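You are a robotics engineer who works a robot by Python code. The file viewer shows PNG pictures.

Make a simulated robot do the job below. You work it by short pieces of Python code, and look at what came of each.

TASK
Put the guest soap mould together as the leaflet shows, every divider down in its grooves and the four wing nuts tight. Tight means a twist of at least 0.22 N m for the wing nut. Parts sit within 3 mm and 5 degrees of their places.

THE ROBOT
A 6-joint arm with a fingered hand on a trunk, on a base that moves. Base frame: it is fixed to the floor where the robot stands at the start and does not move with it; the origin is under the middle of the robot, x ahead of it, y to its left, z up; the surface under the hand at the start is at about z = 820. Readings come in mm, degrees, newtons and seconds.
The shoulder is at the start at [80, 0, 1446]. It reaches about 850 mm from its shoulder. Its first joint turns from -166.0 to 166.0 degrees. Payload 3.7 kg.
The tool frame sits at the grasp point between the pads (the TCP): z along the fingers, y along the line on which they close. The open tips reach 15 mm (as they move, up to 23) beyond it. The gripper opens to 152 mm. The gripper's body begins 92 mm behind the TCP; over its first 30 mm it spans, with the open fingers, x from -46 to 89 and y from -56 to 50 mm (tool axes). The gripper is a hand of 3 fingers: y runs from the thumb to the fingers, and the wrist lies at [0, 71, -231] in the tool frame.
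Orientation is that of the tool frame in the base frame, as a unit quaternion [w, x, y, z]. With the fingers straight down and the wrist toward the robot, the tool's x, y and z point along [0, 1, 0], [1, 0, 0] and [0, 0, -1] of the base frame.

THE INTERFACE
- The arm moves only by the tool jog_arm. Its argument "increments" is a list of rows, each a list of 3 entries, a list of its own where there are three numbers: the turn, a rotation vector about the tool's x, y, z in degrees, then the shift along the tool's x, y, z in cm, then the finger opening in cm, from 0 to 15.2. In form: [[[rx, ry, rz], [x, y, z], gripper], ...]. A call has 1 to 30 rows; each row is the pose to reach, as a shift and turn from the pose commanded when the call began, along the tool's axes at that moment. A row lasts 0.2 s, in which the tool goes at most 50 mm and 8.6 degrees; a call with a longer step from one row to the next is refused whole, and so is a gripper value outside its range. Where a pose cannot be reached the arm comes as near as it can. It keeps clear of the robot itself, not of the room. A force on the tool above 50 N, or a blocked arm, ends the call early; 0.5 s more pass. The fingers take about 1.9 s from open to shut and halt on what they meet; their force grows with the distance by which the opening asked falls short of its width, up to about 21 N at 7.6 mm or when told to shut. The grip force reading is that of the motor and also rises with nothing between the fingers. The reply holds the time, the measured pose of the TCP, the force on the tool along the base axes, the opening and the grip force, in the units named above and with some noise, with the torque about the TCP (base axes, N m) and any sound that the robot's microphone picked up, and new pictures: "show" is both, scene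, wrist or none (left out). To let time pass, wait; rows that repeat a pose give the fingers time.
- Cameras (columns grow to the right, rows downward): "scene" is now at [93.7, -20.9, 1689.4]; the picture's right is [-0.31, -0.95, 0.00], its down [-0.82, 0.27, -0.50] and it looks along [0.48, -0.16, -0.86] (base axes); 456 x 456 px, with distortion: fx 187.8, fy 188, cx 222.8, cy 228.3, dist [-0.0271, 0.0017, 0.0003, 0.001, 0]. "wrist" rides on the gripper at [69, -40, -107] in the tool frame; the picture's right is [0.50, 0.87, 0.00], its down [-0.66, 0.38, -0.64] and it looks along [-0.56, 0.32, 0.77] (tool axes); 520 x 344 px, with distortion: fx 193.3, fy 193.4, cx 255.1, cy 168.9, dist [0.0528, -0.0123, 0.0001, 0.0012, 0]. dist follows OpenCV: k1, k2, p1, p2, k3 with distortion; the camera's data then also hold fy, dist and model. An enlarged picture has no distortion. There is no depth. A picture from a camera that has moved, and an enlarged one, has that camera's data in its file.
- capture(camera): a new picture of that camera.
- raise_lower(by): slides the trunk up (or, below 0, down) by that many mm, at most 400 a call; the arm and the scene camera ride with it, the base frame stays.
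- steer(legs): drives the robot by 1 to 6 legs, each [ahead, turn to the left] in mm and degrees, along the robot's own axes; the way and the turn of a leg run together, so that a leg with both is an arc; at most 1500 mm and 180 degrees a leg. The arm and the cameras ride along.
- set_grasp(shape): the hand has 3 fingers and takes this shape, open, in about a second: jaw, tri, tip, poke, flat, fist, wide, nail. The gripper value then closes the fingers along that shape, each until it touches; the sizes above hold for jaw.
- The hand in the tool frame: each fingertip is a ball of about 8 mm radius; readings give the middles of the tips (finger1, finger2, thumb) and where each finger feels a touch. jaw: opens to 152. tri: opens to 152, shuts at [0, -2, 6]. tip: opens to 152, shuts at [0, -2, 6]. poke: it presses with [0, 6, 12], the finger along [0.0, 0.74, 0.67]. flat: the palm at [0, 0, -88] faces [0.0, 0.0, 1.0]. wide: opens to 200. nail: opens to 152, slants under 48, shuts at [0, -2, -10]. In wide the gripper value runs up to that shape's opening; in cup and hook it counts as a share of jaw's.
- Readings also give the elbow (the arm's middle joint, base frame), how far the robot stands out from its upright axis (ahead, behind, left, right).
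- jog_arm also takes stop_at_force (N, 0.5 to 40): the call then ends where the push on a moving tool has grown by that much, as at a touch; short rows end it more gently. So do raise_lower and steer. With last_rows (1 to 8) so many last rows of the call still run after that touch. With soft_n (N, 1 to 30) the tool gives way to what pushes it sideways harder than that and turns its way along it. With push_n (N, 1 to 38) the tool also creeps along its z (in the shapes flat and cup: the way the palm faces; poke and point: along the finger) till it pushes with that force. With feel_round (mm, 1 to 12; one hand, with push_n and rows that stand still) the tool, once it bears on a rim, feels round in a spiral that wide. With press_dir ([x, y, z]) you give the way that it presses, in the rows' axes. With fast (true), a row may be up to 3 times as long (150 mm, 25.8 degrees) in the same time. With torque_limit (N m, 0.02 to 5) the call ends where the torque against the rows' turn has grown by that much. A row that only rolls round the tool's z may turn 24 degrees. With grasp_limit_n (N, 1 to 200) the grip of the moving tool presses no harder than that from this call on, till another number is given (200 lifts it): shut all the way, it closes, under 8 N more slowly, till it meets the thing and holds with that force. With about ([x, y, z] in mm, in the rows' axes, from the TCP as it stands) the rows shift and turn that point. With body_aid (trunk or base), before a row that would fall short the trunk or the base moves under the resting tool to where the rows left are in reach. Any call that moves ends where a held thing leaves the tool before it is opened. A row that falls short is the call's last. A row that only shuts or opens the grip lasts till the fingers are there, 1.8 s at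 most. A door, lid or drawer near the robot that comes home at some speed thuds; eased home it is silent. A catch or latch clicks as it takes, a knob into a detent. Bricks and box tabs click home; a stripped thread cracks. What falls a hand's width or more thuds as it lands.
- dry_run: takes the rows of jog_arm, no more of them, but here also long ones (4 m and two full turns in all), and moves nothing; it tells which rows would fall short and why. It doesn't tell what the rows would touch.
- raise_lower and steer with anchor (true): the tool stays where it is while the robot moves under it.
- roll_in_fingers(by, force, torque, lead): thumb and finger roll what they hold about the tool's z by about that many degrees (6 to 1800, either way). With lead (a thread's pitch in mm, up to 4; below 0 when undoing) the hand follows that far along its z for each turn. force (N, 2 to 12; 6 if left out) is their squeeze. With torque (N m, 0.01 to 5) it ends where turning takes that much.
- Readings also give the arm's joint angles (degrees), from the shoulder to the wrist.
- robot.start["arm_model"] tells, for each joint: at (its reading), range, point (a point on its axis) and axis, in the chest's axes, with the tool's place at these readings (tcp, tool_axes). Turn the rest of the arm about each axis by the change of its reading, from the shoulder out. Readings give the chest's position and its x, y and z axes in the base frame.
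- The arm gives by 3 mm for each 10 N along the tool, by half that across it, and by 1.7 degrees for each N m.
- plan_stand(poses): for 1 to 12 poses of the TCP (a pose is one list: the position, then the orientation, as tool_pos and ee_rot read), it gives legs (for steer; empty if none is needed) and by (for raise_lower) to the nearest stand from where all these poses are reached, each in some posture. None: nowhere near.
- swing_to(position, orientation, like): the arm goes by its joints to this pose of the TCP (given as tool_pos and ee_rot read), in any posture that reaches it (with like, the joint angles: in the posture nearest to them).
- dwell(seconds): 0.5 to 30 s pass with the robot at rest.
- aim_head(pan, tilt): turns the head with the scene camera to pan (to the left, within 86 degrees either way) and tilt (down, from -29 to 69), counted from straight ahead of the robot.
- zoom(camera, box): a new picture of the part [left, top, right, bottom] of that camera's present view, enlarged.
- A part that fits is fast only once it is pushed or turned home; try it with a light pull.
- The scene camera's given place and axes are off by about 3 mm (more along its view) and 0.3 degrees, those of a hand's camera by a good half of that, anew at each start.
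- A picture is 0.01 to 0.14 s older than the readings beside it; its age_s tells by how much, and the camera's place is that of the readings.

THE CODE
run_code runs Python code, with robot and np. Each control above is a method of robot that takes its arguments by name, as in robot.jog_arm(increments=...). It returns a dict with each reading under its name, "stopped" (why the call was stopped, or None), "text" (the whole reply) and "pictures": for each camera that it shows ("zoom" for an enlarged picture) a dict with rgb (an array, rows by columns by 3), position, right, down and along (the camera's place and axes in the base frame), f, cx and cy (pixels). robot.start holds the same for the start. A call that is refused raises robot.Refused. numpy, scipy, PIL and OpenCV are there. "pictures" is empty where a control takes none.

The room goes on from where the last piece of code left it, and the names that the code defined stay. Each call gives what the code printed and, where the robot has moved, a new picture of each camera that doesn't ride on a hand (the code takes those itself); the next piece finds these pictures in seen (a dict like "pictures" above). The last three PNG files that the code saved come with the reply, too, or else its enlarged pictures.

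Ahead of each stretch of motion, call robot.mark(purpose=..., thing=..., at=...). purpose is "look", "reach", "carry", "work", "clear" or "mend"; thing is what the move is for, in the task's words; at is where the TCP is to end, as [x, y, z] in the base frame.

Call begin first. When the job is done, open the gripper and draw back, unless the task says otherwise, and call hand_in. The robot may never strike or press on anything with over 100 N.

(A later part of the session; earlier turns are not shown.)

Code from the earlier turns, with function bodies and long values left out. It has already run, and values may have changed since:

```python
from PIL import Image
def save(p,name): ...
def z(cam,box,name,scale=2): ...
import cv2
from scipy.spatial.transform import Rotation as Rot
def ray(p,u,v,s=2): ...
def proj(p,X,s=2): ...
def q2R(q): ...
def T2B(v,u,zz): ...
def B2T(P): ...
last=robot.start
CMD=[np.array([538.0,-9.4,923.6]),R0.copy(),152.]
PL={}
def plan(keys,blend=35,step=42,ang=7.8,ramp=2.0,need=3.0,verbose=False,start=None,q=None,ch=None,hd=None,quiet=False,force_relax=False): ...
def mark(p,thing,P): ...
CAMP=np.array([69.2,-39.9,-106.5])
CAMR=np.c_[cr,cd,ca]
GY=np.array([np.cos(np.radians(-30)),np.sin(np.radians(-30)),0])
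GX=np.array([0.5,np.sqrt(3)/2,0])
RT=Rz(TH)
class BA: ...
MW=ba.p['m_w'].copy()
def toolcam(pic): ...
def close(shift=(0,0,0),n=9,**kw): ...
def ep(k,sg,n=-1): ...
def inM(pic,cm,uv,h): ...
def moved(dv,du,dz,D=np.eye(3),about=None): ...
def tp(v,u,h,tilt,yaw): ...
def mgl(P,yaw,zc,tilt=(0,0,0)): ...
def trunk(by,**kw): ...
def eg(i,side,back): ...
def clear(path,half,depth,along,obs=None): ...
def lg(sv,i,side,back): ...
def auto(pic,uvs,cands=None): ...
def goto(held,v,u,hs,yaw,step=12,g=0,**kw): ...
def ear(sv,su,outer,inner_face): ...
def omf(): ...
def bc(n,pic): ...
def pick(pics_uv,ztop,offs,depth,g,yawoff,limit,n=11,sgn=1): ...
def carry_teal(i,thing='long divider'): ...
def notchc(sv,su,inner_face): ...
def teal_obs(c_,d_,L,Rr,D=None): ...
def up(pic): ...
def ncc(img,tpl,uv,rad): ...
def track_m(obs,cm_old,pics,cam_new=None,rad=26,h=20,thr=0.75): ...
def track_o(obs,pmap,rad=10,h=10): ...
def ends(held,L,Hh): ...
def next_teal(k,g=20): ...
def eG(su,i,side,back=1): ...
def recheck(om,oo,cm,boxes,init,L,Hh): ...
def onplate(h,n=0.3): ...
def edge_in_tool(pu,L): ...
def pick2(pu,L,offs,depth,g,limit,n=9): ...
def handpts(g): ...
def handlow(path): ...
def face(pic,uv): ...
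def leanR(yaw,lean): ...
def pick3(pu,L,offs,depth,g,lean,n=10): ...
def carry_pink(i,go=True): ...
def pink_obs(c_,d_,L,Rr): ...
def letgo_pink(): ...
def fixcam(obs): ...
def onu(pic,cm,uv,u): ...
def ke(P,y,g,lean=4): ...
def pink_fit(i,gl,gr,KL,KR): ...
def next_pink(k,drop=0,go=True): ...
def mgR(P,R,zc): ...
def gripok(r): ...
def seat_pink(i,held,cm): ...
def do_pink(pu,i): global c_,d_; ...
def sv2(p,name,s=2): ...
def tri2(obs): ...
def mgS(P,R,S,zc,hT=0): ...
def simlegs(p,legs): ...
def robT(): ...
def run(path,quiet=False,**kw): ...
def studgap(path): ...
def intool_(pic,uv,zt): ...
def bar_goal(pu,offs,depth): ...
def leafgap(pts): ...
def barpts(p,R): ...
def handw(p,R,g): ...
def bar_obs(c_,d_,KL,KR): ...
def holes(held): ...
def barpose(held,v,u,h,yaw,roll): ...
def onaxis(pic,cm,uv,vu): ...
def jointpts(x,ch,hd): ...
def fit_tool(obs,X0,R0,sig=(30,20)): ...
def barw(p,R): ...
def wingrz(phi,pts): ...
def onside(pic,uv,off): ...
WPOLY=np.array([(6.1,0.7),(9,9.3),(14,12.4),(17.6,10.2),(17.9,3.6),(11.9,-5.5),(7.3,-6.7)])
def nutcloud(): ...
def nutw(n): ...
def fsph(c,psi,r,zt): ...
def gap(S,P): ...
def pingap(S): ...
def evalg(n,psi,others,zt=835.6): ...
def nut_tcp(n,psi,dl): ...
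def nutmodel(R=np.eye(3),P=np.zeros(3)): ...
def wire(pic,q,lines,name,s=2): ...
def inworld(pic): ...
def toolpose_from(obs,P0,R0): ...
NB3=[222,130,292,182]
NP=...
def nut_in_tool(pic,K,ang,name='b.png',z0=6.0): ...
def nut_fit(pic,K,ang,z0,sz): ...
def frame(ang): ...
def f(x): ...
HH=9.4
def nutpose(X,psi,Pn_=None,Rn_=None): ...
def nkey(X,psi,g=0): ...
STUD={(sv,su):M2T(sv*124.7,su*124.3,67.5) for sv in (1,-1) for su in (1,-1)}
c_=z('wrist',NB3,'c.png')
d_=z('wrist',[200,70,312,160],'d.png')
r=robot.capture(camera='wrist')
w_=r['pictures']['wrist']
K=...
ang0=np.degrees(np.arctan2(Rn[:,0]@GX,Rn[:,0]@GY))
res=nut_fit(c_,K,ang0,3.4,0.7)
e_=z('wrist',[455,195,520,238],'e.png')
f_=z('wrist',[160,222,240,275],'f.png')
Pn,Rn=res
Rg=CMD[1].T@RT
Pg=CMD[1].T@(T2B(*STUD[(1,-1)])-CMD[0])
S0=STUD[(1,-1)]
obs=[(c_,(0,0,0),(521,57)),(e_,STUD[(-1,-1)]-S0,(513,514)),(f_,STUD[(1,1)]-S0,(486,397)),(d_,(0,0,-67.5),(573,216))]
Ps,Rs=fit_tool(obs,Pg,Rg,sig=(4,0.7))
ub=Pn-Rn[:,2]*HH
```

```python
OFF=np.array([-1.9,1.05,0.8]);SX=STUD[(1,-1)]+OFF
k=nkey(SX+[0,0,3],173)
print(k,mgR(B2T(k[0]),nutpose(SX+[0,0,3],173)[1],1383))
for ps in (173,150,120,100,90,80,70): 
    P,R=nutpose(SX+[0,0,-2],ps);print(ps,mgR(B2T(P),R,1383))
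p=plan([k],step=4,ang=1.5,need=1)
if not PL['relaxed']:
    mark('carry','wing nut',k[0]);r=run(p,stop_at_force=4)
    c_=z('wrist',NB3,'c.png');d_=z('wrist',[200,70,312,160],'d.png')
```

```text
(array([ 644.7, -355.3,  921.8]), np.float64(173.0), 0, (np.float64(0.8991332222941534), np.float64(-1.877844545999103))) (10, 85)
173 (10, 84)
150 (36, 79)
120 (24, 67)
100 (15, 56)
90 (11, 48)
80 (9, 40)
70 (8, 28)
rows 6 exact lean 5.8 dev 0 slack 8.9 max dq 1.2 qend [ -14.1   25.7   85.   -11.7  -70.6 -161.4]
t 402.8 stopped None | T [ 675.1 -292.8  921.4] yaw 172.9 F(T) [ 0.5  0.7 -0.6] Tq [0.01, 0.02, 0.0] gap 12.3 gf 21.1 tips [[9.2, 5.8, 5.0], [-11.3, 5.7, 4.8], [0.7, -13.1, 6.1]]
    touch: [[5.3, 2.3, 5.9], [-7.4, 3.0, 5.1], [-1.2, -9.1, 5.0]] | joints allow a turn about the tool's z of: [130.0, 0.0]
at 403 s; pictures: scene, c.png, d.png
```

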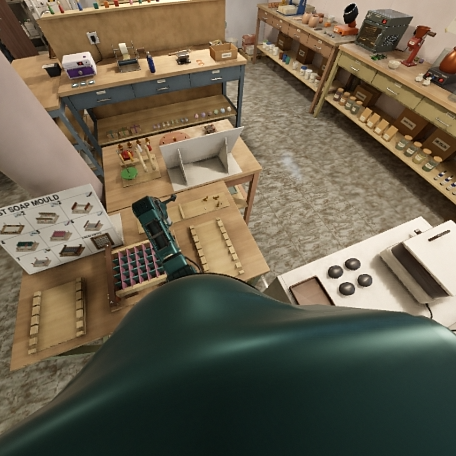

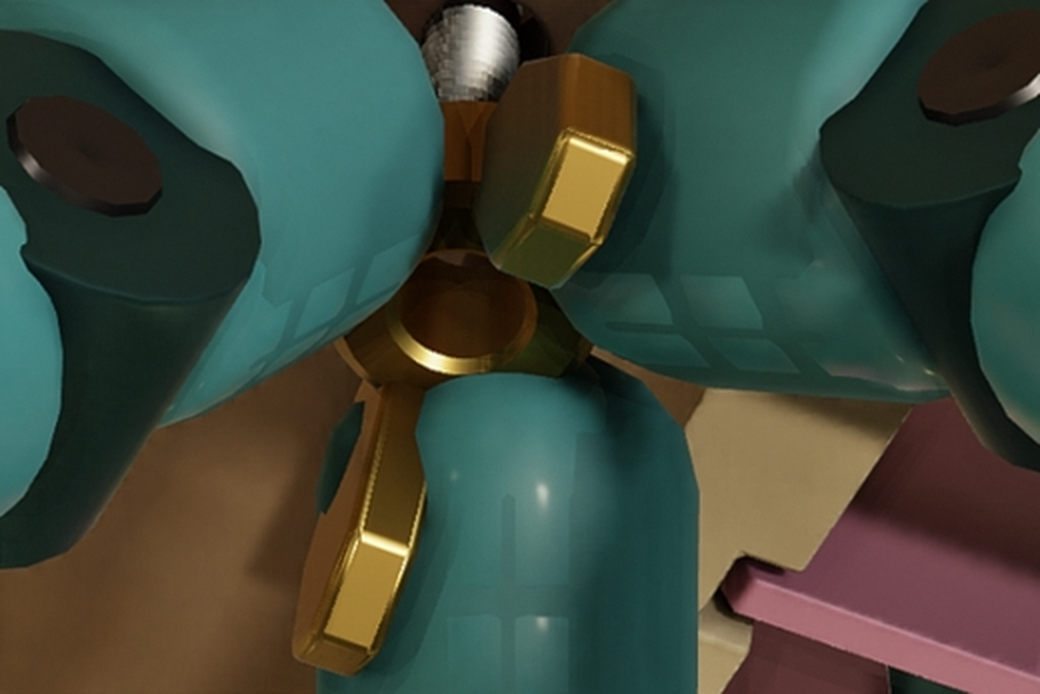

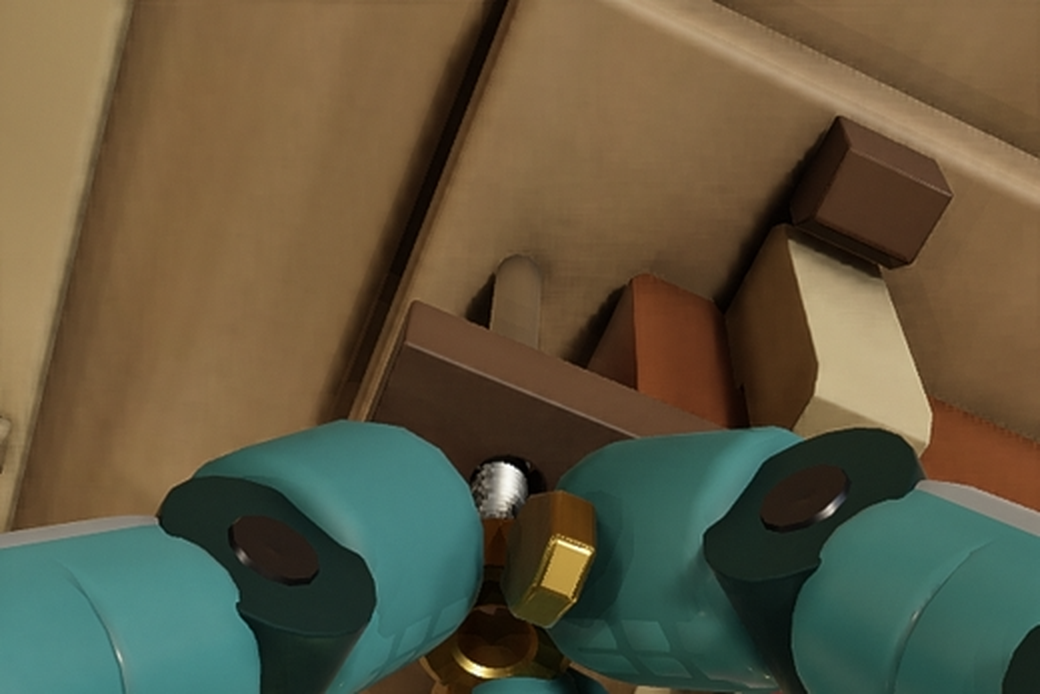

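```python
def studlines(S):
    a=np.linspace(0,2*np.pi,25)
    return [np.c_[S[0]+r_*np.cos(a),S[1]+r_*np.sin(a),np.full(25,S[2]+z_)] for r_,z_ in ((2,0),(3,-1.3),(3,-11.8),(3,-67.5))]
def zat(X,name,w=60,pr=True):
    """zoom round the table point X"""
    r=robot.capture(camera='wrist');q=inworld(r['pictures']['wrist']);u,v=proj(q,X,1)[0];h=w*344/520
    l=int(np.clip(u-w/2,0,520-w));t=int(np.clip(v-h/2,0,344-h));pic=z('wrist',[l,t,l+w,int(t+h)],name)
    if pr: print(name,'expected',proj(inworld(pic),X).round().tolist())
    return pic
e_=zat(STUD[(-1,-1)]+OFF,'e.png');f_=zat(STUD[(1,1)]+OFF,'f.png')
g_=z('wrist',[230,110,280,150],'g.png');wire(g_,inworld(g_),studlines(SX),'g.png')
print(proj(inworld(d_),SX-[0,0,67.5]))
```

```text
e.png expected [[537.0, 352.0]]
f.png expected [[530.0, 359.0]]
[[522.9 274.7]]
at 403 s; pictures: e.png, f.png, g.png
```

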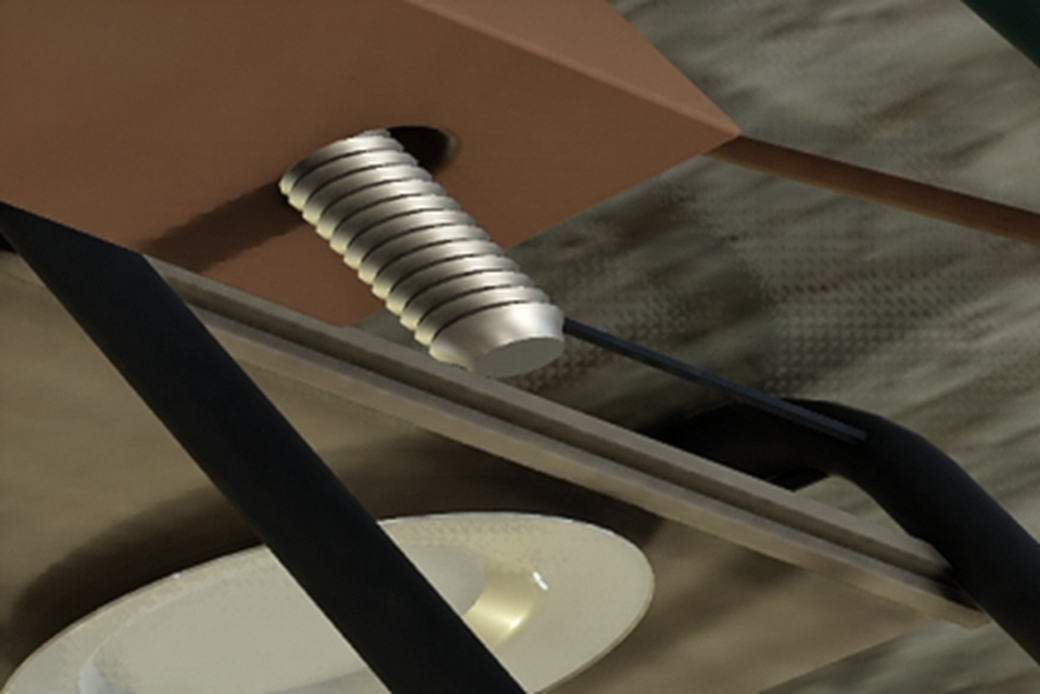

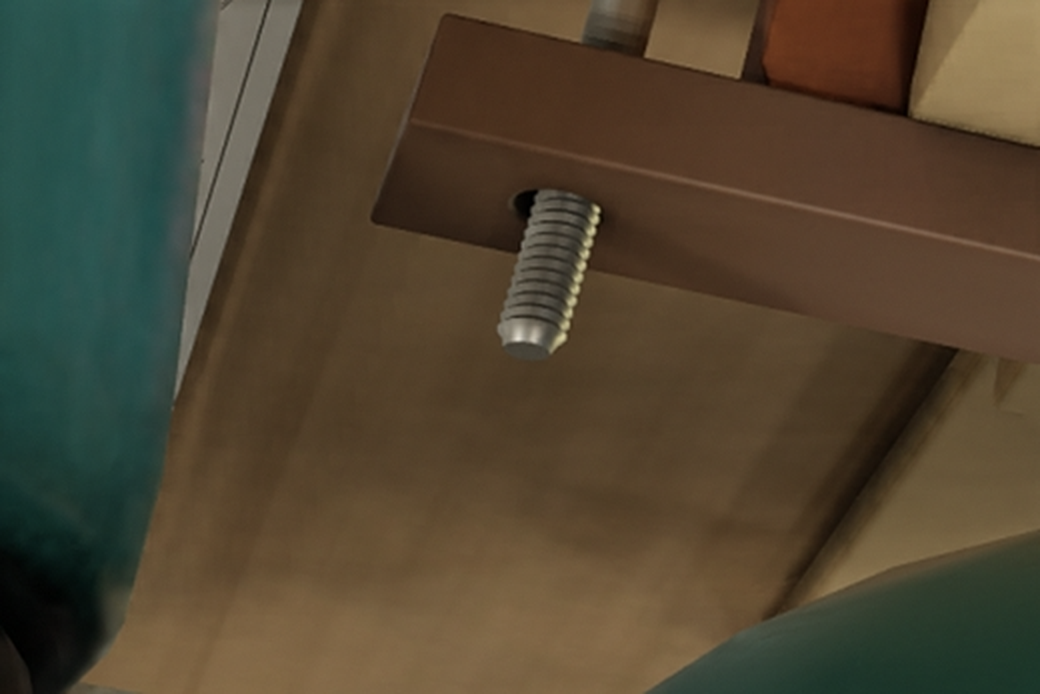

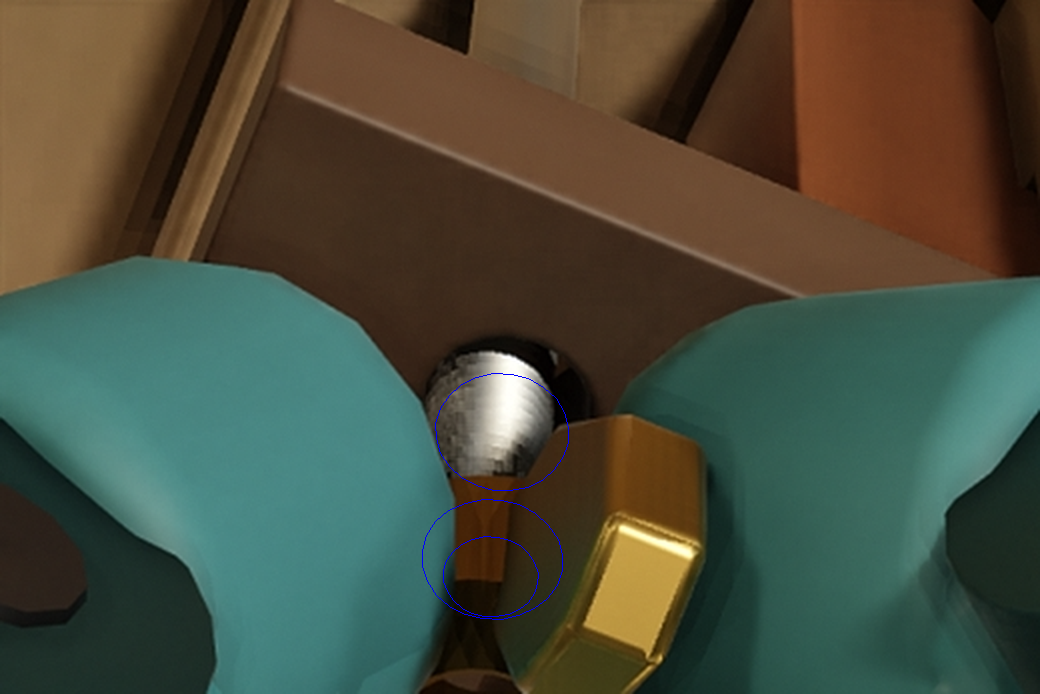

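```python
def studfit(key,obs,sig=(4,0.7)):
    S0=STUD[key];Rg=CMD[1].T@RT;Pg=CMD[1].T@(T2B(*S0)-CMD[0])
    ob2=[(o[0],np.array(o[1],float)-S0)+tuple(o[2:]) for o in obs]
    Ps,Rs=fit_tool(ob2,Pg,Rg,sig=sig)
    ub=Pn-Rn[:,2]*HH;off=Rg.T@(Ps-Pg)
    print('stud minus nut underside',(Rs.T@(Ps-ub)).round(2).tolist(),'OFF',off.round(2).tolist(),'nut tilt',np.degrees((Rs.T@Rn[:,2])[:2]).round(1).tolist())
    print([ (proj(toolcam(ob[0]),Ps+Rs@ob[1])[0]-ob[2]).round(1).tolist() for ob in ob2 if len(ob)==3])
    return off
S0=STUD[(1,-1)]
off=studfit((1,-1),[(e_,STUD[(-1,-1)],(519,357)),(f_,STUD[(1,1)],(527,351)),(d_,S0-[0,0,67.5],(517,273)),(g_,S0,(489,410),(0,0,1))])
```

```text
in G [-2.04, 1.05, 15.68] rot about GX,GY,z [0.15, -0.1, -0.01] rms 0.91
stud minus nut underside [0.52, 0.69, -3.1] OFF [-1.38, 1.73, 0.69] nut tilt [-0.0, -0.2]
[[0.4, -0.6], [-1.1, -0.6], [1.0, 3.2]]
at 403 s; pictures: none, as the robot has not moved
```

```python
OFF=off.copy();SX=S0+OFF
k1=nkey(SX+[0,0,1.2],173);k2=nkey(SX+[0,0,-4.5],173)
p=plan([k1,k2],step=0.8,ang=1.5,need=1,blend=1)
mark('carry','wing nut',nkey(SX+[0,0,-1.5],173)[0]);r=run(p,stop_at_force=2.5)
def nutat(r=None):
    r=r or last;R=q2R(r['ee_rot']);return B2T(np.array(r['tool_pos'])+R@(Pn-Rn[:,2]*HH))
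print('underside rel stud',(nutat()-SX).round(2).tolist())
c_=z('wrist',NB3,'c.png');g_=z('wrist',[230,110,280,150],'g.png')
```

```text
rows 12 exact lean 2.1 dev 0 slack 9.6 max dq 0.2 qend [ -14.1   25.5   83.5  -11.9  -69.  -161. ]
t 404.3 stopped stopped in row 5: the force on the tool changed by as much as was asked; the commanded pose now lies on the row's line, as far along as the tool got | T [ 675.  -292.   921.3] yaw 172.9 F(T) [0.5 0.6 0.8] Tq [0.02, -0.05, -0.01] gap 12.4 gf 20.8 tips [[9.2, 5.8, 5.0], [-11.3, 5.7, 4.8], [-0.3, -12.8, 4.5]]
    touch: [[5.7, 2.0, 5.0], [-8.1, 3.3, 5.0], [-1.1, -10.0, 4.5]] | joints allow a turn about the tool's z of: [120.0, -10.0] | stopped in row 5: the force on the tool changed by as much as was asked; the commanded pose now lies on the row's line, as far along as the tool got
underside rel stud [-1.26, -0.94, 2.63]
at 404 s; pictures: scene, c.png, g.png
```

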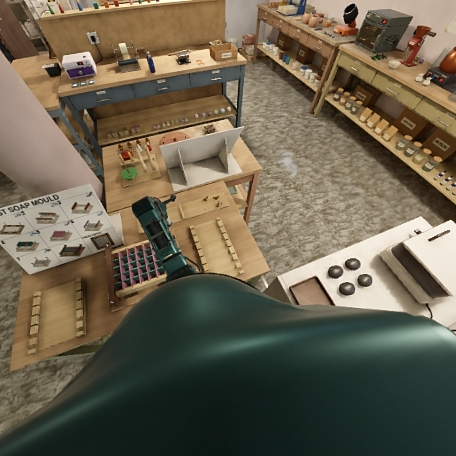

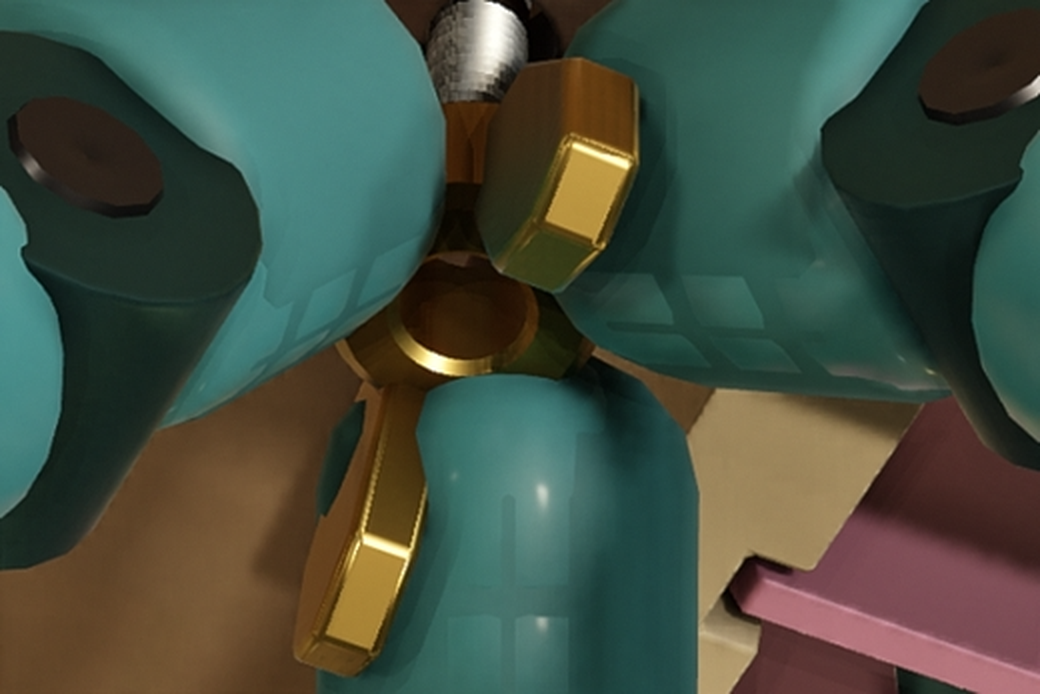

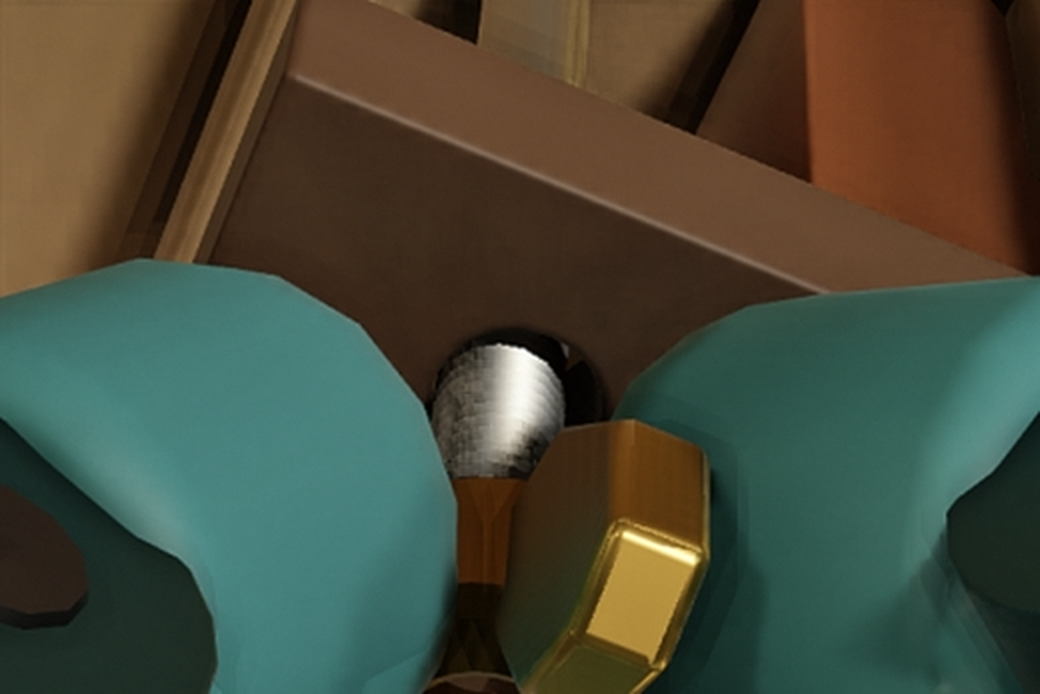

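```python
def track(old,uv,new,h=22,guess=None,w=45):
    A=np.asarray(old['rgb']).astype('float32');B=np.asarray(new['rgb']).astype('float32')
    u,v=(np.array(uv,float)+0.5)/2-0.5;iu,iv=int(round(u)),int(round(v))
    T=A[max(iv-h,0):iv+h+1,max(iu-h,0):iu+h+1];ou,ov=max(iu-h,0),max(iv-h,0)
    M=cv2.matchTemplate(B,T,cv2.TM_CCOEFF_NORMED);_,mx,_,(x,y)=cv2.minMaxLoc(M)
    sub=lambda a,b,c:0.5*(a-c)/(a-2*b+c)
    fx=x+sub(M[y,x-1],M[y,x],M[y,x+1]);fy=y+sub(M[y-1,x],M[y,x],M[y+1,x])
    out=(np.array([fx+u-ou,fy+v-ov])+0.5)*2-0.5;print('track',out.round(1).tolist(),'q %.2f'%mx);return tuple(out)
e0,f0,d0=e_,f_,d_
CMD[1]=nutpose(SX,173)[1]
e_=zat(STUD[(-1,-1)]+OFF,'e.png');f_=zat(STUD[(1,1)]+OFF,'f.png');d_=z('wrist',[200,70,312,160],'d.png')
off=studfit((1,-1),[(e_,STUD[(-1,-1)],track(e0,(519,357),e_)),(f_,STUD[(1,1)],track(f0,(527,351),f_)),(d_,S0-[0,0,67.5],track(d0,(517,273),d_)),(g_,S0,(499,410),(0,0,1))])
```

```text
e.png expected [[527.0, 361.0]]
f.png expected [[528.0, 365.0]]
track [573.3, 365.1] q 0.97
track [544.0, 358.3] q 0.97
track [520.9, 268.7] q 0.98
in G [-1.56, 1.95, 14.7] rot about GX,GY,z [0.14, -0.12, -0.01] rms 1.04
stud minus nut underside [0.4, -0.35, -2.15] OFF [-2.3, 0.49, 1.16] nut tilt [-0.1, -0.2]
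[[0.4, -0.6], [-1.2, -0.6], [1.1, 3.7]]
at 404 s; pictures: e.png, f.png, d.png
```

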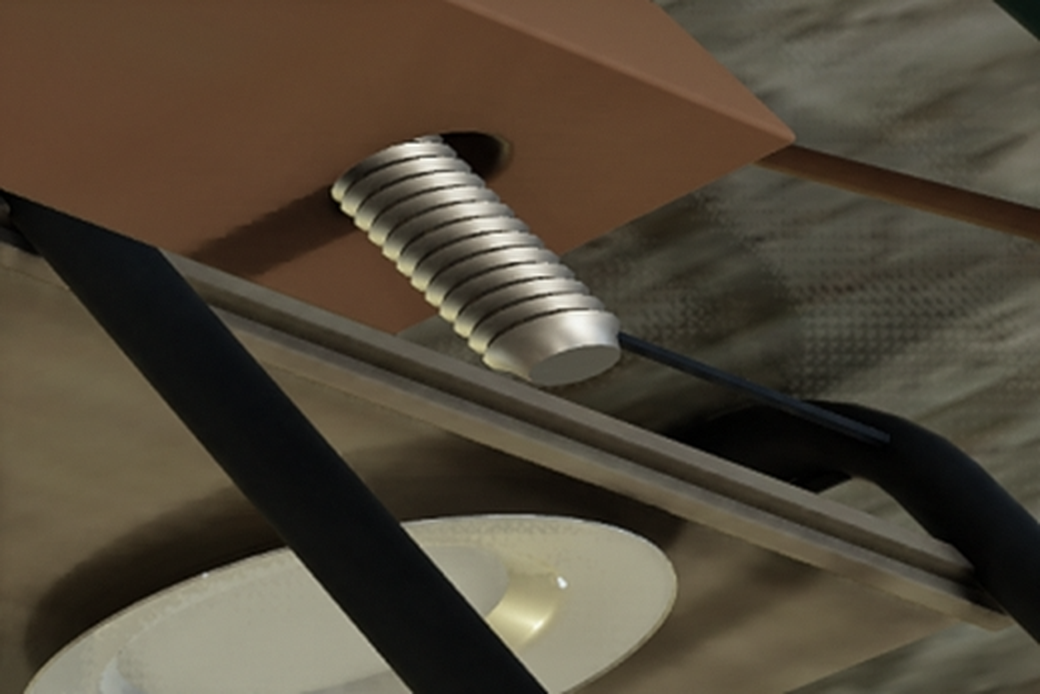

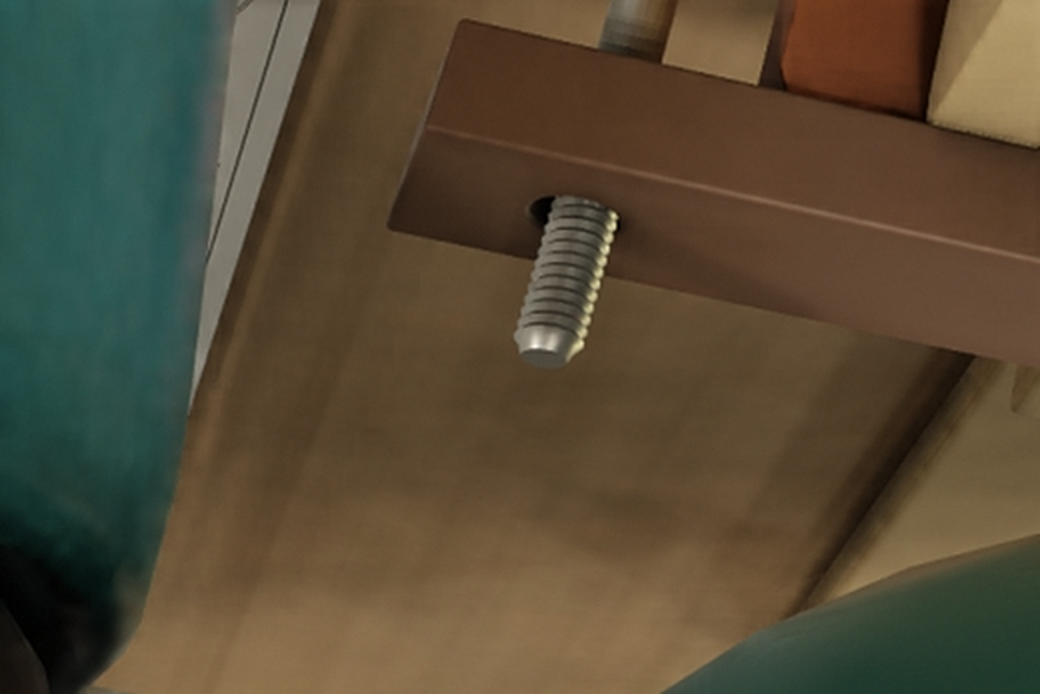

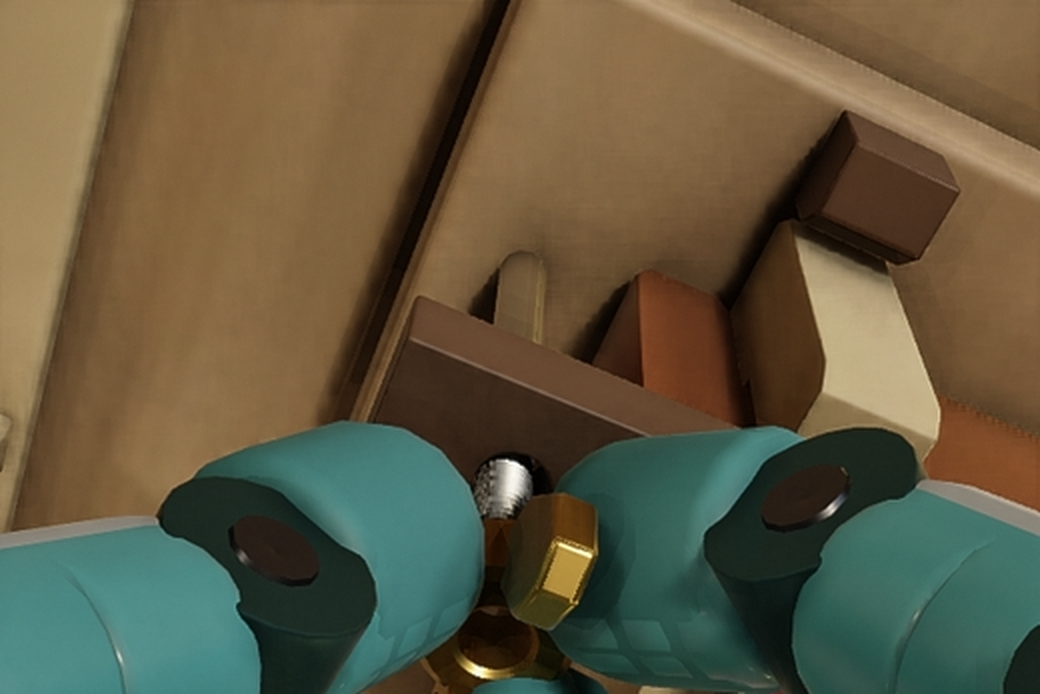

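```python
OFF=off.copy();SX=S0+OFF
P,R=nutpose(SX+[0,0,1.0],173);PL['slack']=0
dn=lambda:(CMD[1].T@np.array([0,0,-1.])).tolist()
mark('carry','wing nut',P-[0,0,2])
r=run([(P,R,0.)]*7,push_n=3,press_dir=dn())
print('underside rel stud',(nutat()-SX).round(2).tolist())
c_=z('wrist',NB3,'c.png');g_=z('wrist',[230,110,280,150],'g.png')
e_=zat(STUD[(-1,-1)]+OFF,'e.png');f_=zat(STUD[(1,1)]+OFF,'f.png');d_=z('wrist',[200,70,312,160],'d.png')
off=studfit((1,-1),[(e_,STUD[(-1,-1)],track(e0,(519,357),e_)),(f_,STUD[(1,1)],track(f0,(527,351),f_)),(d_,S0-[0,0,67.5],track(d0,(517,273),d_))])
save(c_,'c.png') if False else None
wire(c_,toolcam(c_),nutmodel(Rn,Pn),'c2.png');wire(g_,inworld(g_),[],'g2.png')
```

```text
t 406.2 stopped None | T [ 675.5 -293.1  920.6] yaw 172.8 F(T) [-0.7  0.2  4. ] Tq [-0.04, -0.01, 0.02] gap 13.3 gf 21.2 tips [[9.2, 5.8, 5.0], [-10.4, 6.7, 5.6], [-0.3, -12.8, 4.5]]
    mean force: [-0.47, 0.46, 3.18] | touch: [[5.2, 1.9, 5.3], [-7.4, 2.3, 5.6], [-0.9, -7.6, 5.2]] | joints allow a turn about the tool's z of: [120.0, -10.0]
underside rel stud [0.2, -0.72, 1.47]
e.png expected [[575.0, 354.0]]
f.png expected [[533.0, 368.0]]
track [559.0, 338.1] q 0.97
track [528.4, 350.3] q 0.98
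track [523.6, 276.0] q 0.98
in G [-1.67, 1.45, 15.21] rot about GX,GY,z [-0.04, -0.08, 0.1] rms 0.70
stud minus nut underside [0.34, 0.16, -2.65] OFF [-1.77, -0.08, -0.02] nut tilt [-0.5, 0.1]
[[0.3, -0.5], [-0.9, -0.5], [0.4, 2.2]]
at 406 s; pictures: scene, d.png, c2.png, g2.png
```

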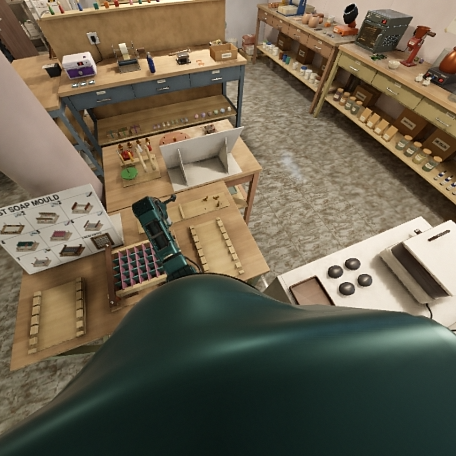

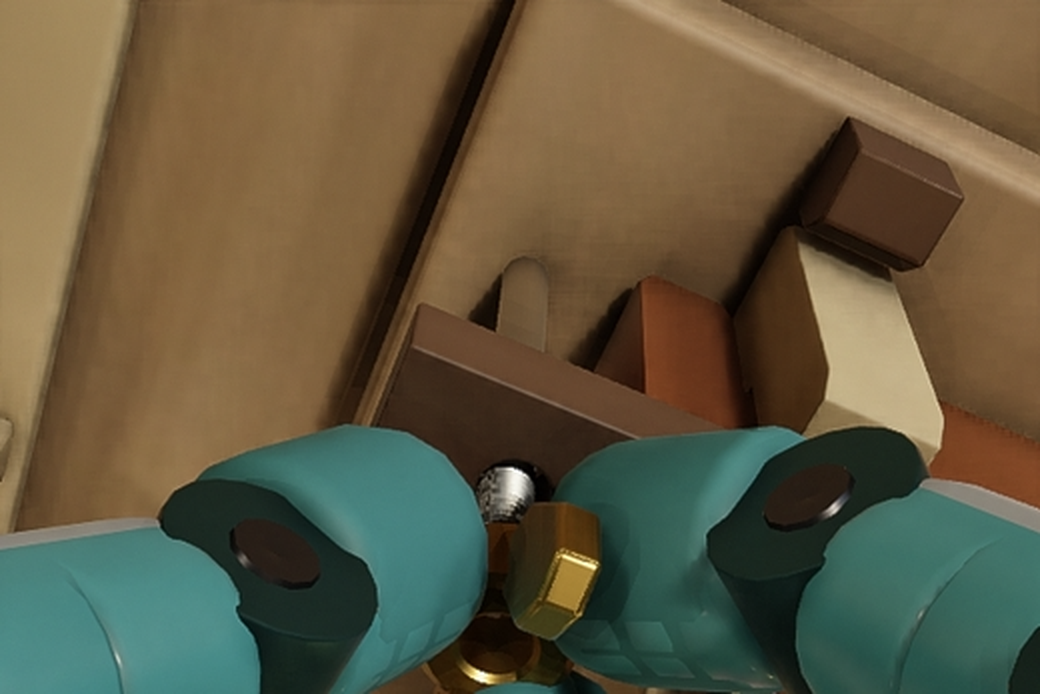

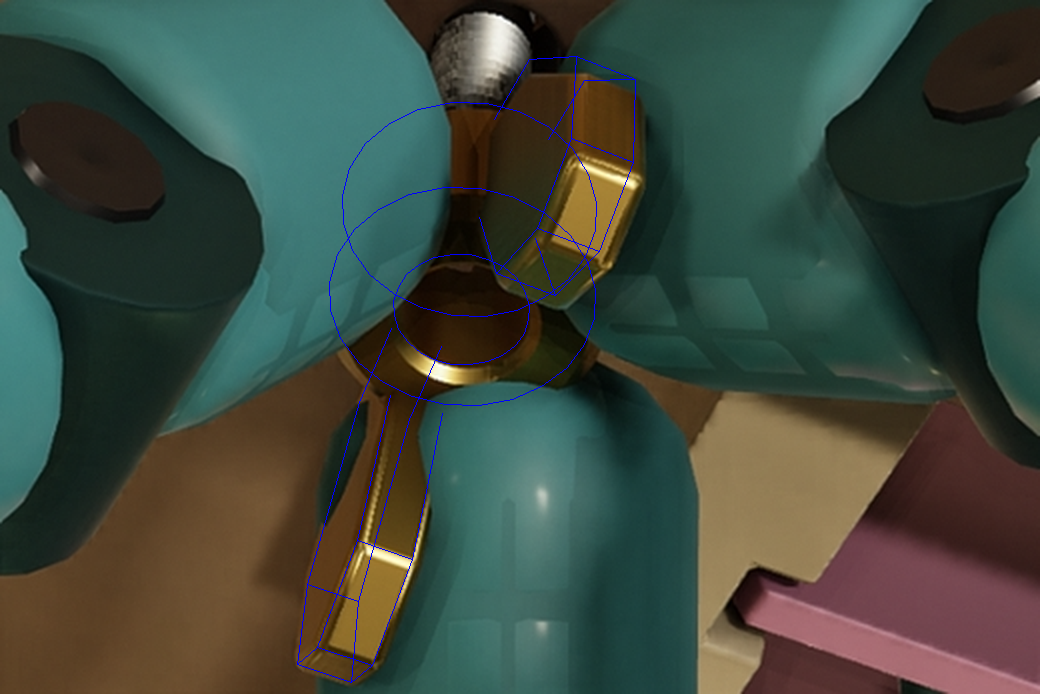

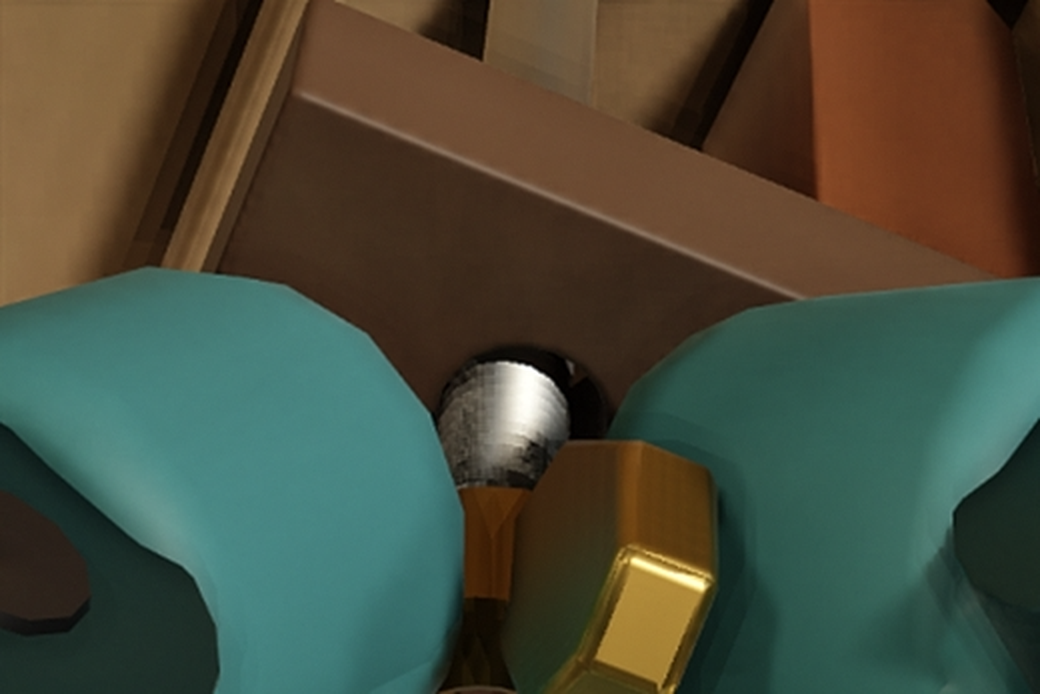

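```python
c_=z('wrist',NB3,'c.png')
for sz in (0.3,0.7,10):
    print(sz);nut_fit(c_,K,ang0,3.4,sz)
r=robot.capture(camera='scene');sp=r['pictures']['scene']
print(proj(sp,T2B(*S0),1))
u,v=proj(sp,T2B(*S0),1)[0]
s_=z('scene',[int(u-30),int(v-30),int(u+30),int(v+30)],'s.png')
print(WPOLY)
```

```text
0.3
in G [-1.75, 1.29, 3.29] rot about GX,GY,z [0.22, -2.02, 0.61] rms 1.95
0.7
in G [-1.75, 1.41, 3.15] rot about GX,GY,z [0.3, -2.06, 0.59] rms 1.94
10
in G [-1.74, 1.5, 3.03] rot about GX,GY,z [0.37, -2.09, 0.56] rms 1.93
[[162.2 226.8]]
[[ 6.1  0.7]
 [ 9.   9.3]
 [14.  12.4]
 [17.6 10.2]
 [17.9  3.6]
 [11.9 -5.5]
 [ 7.3 -6.7]]
at 406 s; pictures: c.png, s.png
```

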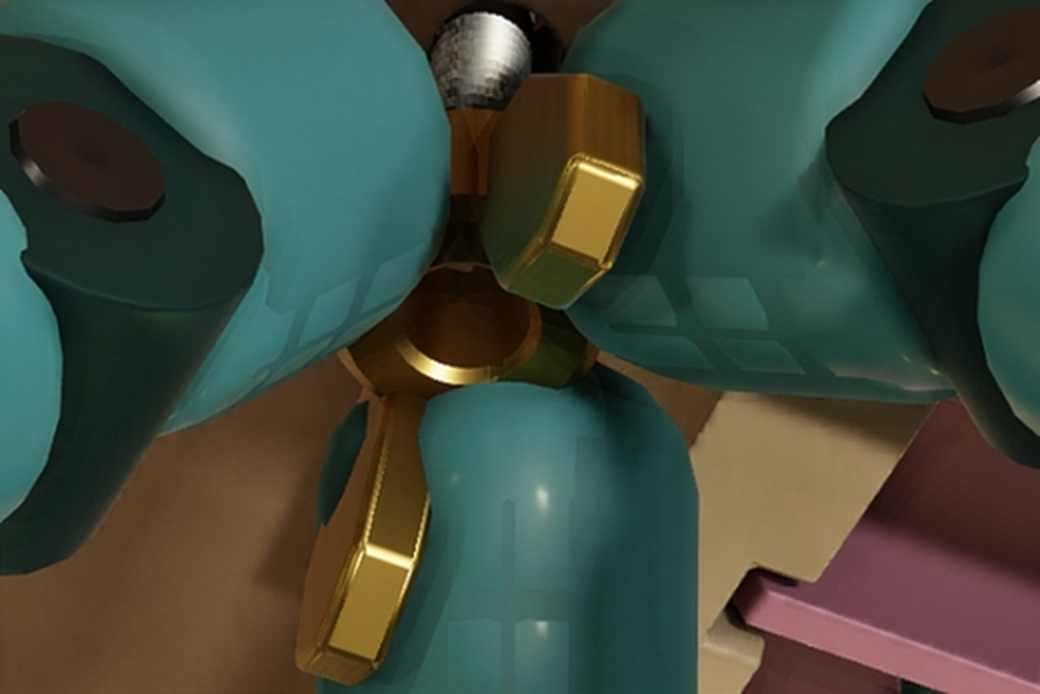

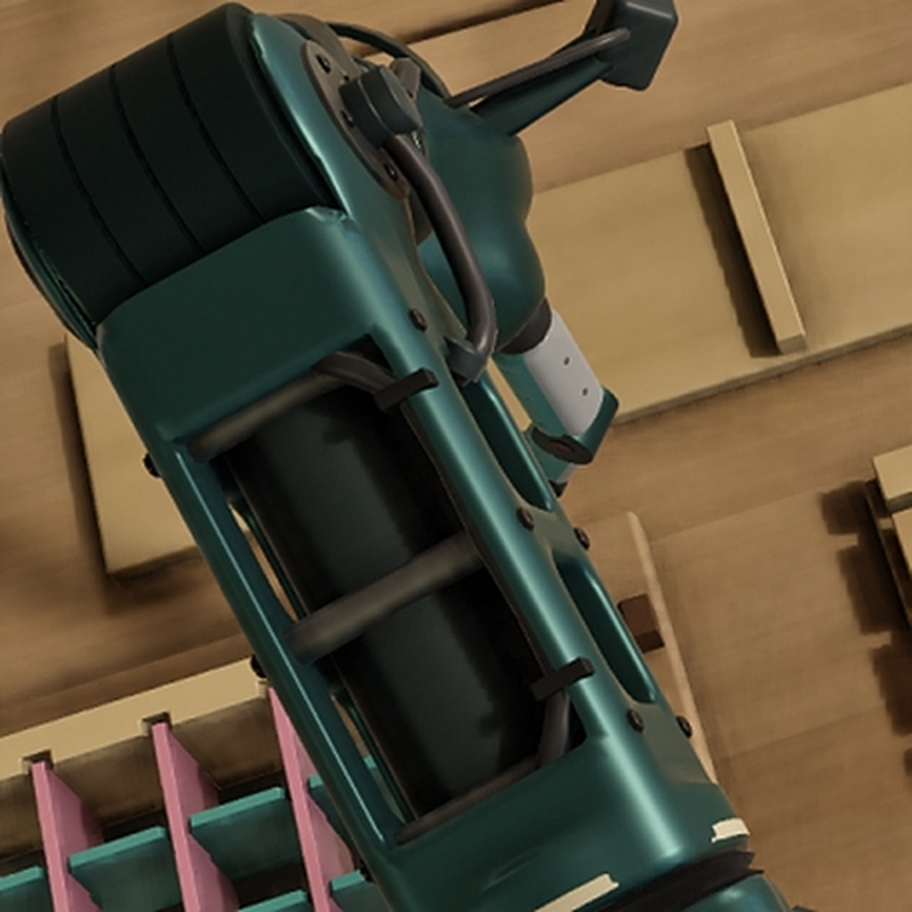

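```python
KB={'c':(467,323),'no':(610,164),'na':(577,259),'ni':(530,295),'nl':(613,82),'fi':(389,549),'fa':(353,657),'fo':(334,675)}
for sz in (0.3,10): PB,RB=nut_fit(c_,KB,ang0,2.6,sz)
print('underside A',np.round([(Pn-Rn[:,2]*HH)@a for a in (GX,GY,(0,0,1))],2).tolist(),'B',np.round([(PB-RB[:,2]*HH)@a for a in (GX,GY,(0,0,1))],2).tolist())
print('cam in G',[round(float((CAMP+CAMR@MW[:3])@a),1) for a in (GX,GY,np.array([0,0,1]))])
print(MW.round(3).tolist())
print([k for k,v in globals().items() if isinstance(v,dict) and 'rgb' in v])
h_=z('wrist',[238,128,268,162],'h.png')
```

```text
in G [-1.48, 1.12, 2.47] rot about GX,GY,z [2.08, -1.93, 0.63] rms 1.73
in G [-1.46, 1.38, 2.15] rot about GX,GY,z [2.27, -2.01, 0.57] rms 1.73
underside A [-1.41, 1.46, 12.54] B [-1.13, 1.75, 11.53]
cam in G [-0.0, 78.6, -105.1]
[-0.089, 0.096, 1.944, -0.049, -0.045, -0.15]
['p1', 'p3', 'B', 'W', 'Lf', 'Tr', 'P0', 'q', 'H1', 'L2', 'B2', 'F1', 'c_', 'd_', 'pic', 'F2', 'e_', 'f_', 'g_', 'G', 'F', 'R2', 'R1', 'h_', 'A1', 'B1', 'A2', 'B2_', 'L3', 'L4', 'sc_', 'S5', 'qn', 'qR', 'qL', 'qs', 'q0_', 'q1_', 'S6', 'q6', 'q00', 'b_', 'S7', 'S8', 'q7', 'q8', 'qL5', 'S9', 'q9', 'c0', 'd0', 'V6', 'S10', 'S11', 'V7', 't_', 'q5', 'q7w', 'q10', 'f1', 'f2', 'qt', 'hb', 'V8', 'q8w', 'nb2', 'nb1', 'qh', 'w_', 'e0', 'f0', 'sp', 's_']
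at 406 s; pictures: h.png
```

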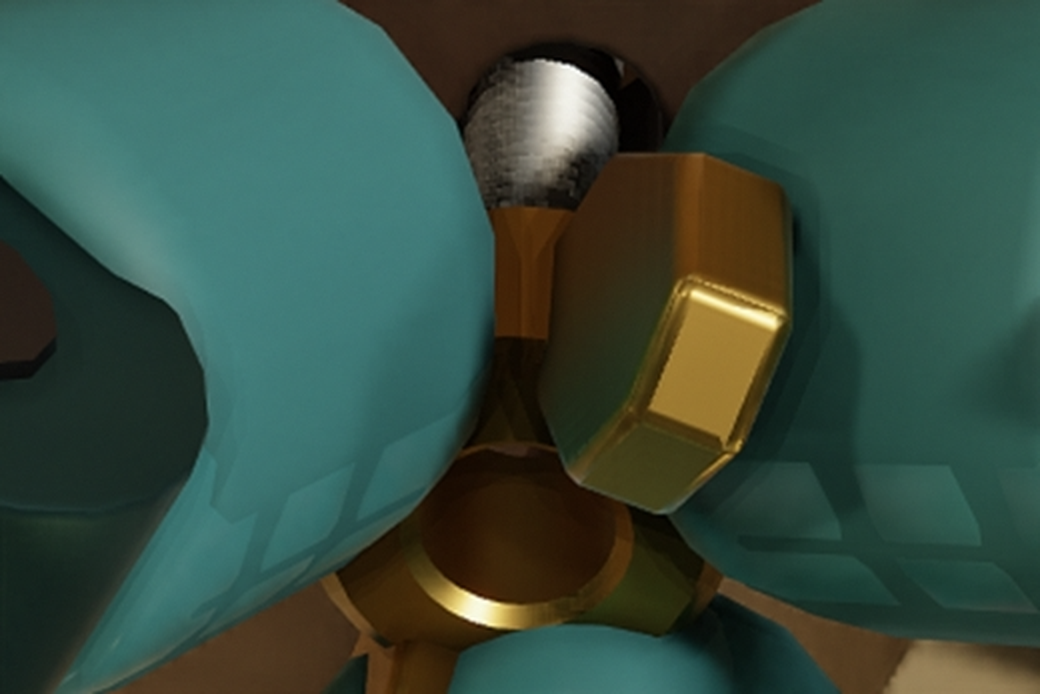

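```python
sc=1.028
NP={k:tuple(sc*float(x) for x in v) for k,v in NP.items()};WPOLY=WPOLY*sc;HH=9.6
PA,RA=nut_fit(c_,K,ang0,5.9,1);PB,RB=nut_fit(c_,KB,ang0,5.1,1)
Pn,Rn=PB,RB
off=studfit((1,-1),[(e_,STUD[(-1,-1)],track(e0,(519,357),e_)),(f_,STUD[(1,1)],track(f0,(527,351),f_)),(d_,S0-[0,0,67.5],track(d0,(517,273),d_))])
Pn,Rn=(PA+PB)/2,Rot.from_matrix([RA,RB]).mean().as_matrix()
off=studfit((1,-1),[(e_,STUD[(-1,-1)],track(e0,(519,357),e_)),(f_,STUD[(1,1)],track(f0,(527,351),f_)),(d_,S0-[0,0,67.5],track(d0,(517,273),d_))])
SX=S0+off;P,R=nutpose(SX,173);print('shift',B2T(P-CMD[0]),'rot',np.degrees(Rot.from_matrix(R@CMD[1].T).as_rotvec()))
```

```text
in G [-1.79, -0.63, 6.02] rot about GX,GY,z [0.39, -2.1, 0.56] rms 1.93
in G [-1.5, -0.76, 5.13] rot about GX,GY,z [2.28, -2.02, 0.56] rms 1.73
track [559.0, 338.1] q 0.97
track [528.4, 350.3] q 0.98
track [523.6, 276.0] q 0.98
in G [-1.67, 1.45, 15.21] rot about GX,GY,z [-0.04, -0.08, 0.1] rms 0.70
stud minus nut underside [1.2, -1.48, -0.46] OFF [-1.77, -0.08, -0.02] nut tilt [-1.3, 1.9]
[[0.3, -0.5], [-0.9, -0.5], [0.4, 2.2]]
track [559.0, 338.1] q 0.97
track [528.4, 350.3] q 0.98
track [523.6, 276.0] q 0.98
in G [-1.67, 1.45, 15.21] rot about GX,GY,z [-0.04, -0.08, 0.1] rms 0.70
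stud minus nut underside [1.09, -1.63, -0.02] OFF [-1.77, -0.08, -0.02] nut tilt [-0.9, 1.0]
[[0.3, -0.5], [-0.9, -0.5], [0.4, 2.2]]
shift [ 1.3 -1.9 -0. ] rot [1.1 0.7 0.2]
at 406 s; pictures: none, as the robot has not moved
```

```python
Pn,Rn=PA,RA
P,R=nutpose(SX,173);z0=CMD[0][2];P0_=CMD[0].copy();R0_=CMD[1].copy()
path=[(P0_+[0,0,1.8],R0_,0.),(np.r_[P[:2],z0+2.0],R,0.),(np.r_[P[:2],z0+1.4],R,0.)]
mark('carry','wing nut',P-[0,0,1.5]);r=run(path)
Pk=CMD[0].copy()
r=run([(CMD[0].copy(),R,0.)]*7,push_n=3,press_dir=dn())
CMD[0][:2]=Pk[:2];CMD[1]=R
def measure():
    global c_,e_,f_,d_
    c_=z('wrist',NB3,'c.png');e_=zat(STUD[(-1,-1)]+OFF,'e.png',pr=False);f_=zat(STUD[(1,1)]+OFF,'f.png',pr=False);d_=z('wrist',[200,70,312,160],'d.png')
    return studfit((1,-1),[(e_,STUD[(-1,-1)],track(e0,(519,357),e_)),(f_,STUD[(1,1)],track(f0,(527,351),f_)),(d_,S0-[0,0,67.5],track(d0,(517,273),d_))])
off=measure();wire(c_,toolcam(c_),nutmodel(Rn,Pn),'c2.png');h_=z('wrist',[238,128,268,162],'h.png')
```

```text
t 407.3 stopped None | T [ 676.6 -295.6  920.3] yaw 173.3 F(T) [ 0.  -0.1 -0.7] Tq [-0.03, 0.03, 0.02] gap 13.2 gf 20.9 tips [[9.2, 5.8, 5.0], [-10.4, 6.7, 5.6], [-0.3, -12.8, 4.5]]
    touch: [[5.3, 2.3, 6.0], [-8.2, 2.5, 5.4], [-1.4, -7.6, 5.5]] | joints allow a turn about the tool's z of: [120.0, 0.0]
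t 409.2 stopped None | T [ 677.5 -294.7  912.8] yaw 173.5 F(T) [0.2 0.4 2.3] Tq [-0.01, -0.0, -0.03] gap 13.3 gf 21.1 tips [[9.2, 5.8, 5.0], [-10.4, 6.7, 5.6], [-0.3, -12.8, 4.5]]
    mean force: [0.39, 0.13, 0.24] | touch: [[4.6, 1.4, 4.5], [-8.2, 3.0, 4.8], [-1.6, -7.1, 4.9]] | joints allow a turn about the tool's z of: [120.0, 0.0]
track [568.9, 339.4] q 0.88
track [502.3, 336.6] q 0.94
track [518.2, 310.2] q 0.96
in G [-2.04, -0.74, 8.96] rot about GX,GY,z [-0.28, -0.13, 0.39] rms 1.26
stud minus nut underside [0.25, 0.29, 6.67] OFF [-1.49, 0.19, -1.58] nut tilt [-0.2, 0.2]
[[0.5, -0.7], [-1.2, -0.7], [0.6, 4.3]]
at 409 s; pictures: scene, d.png, c2.png, h.png
```

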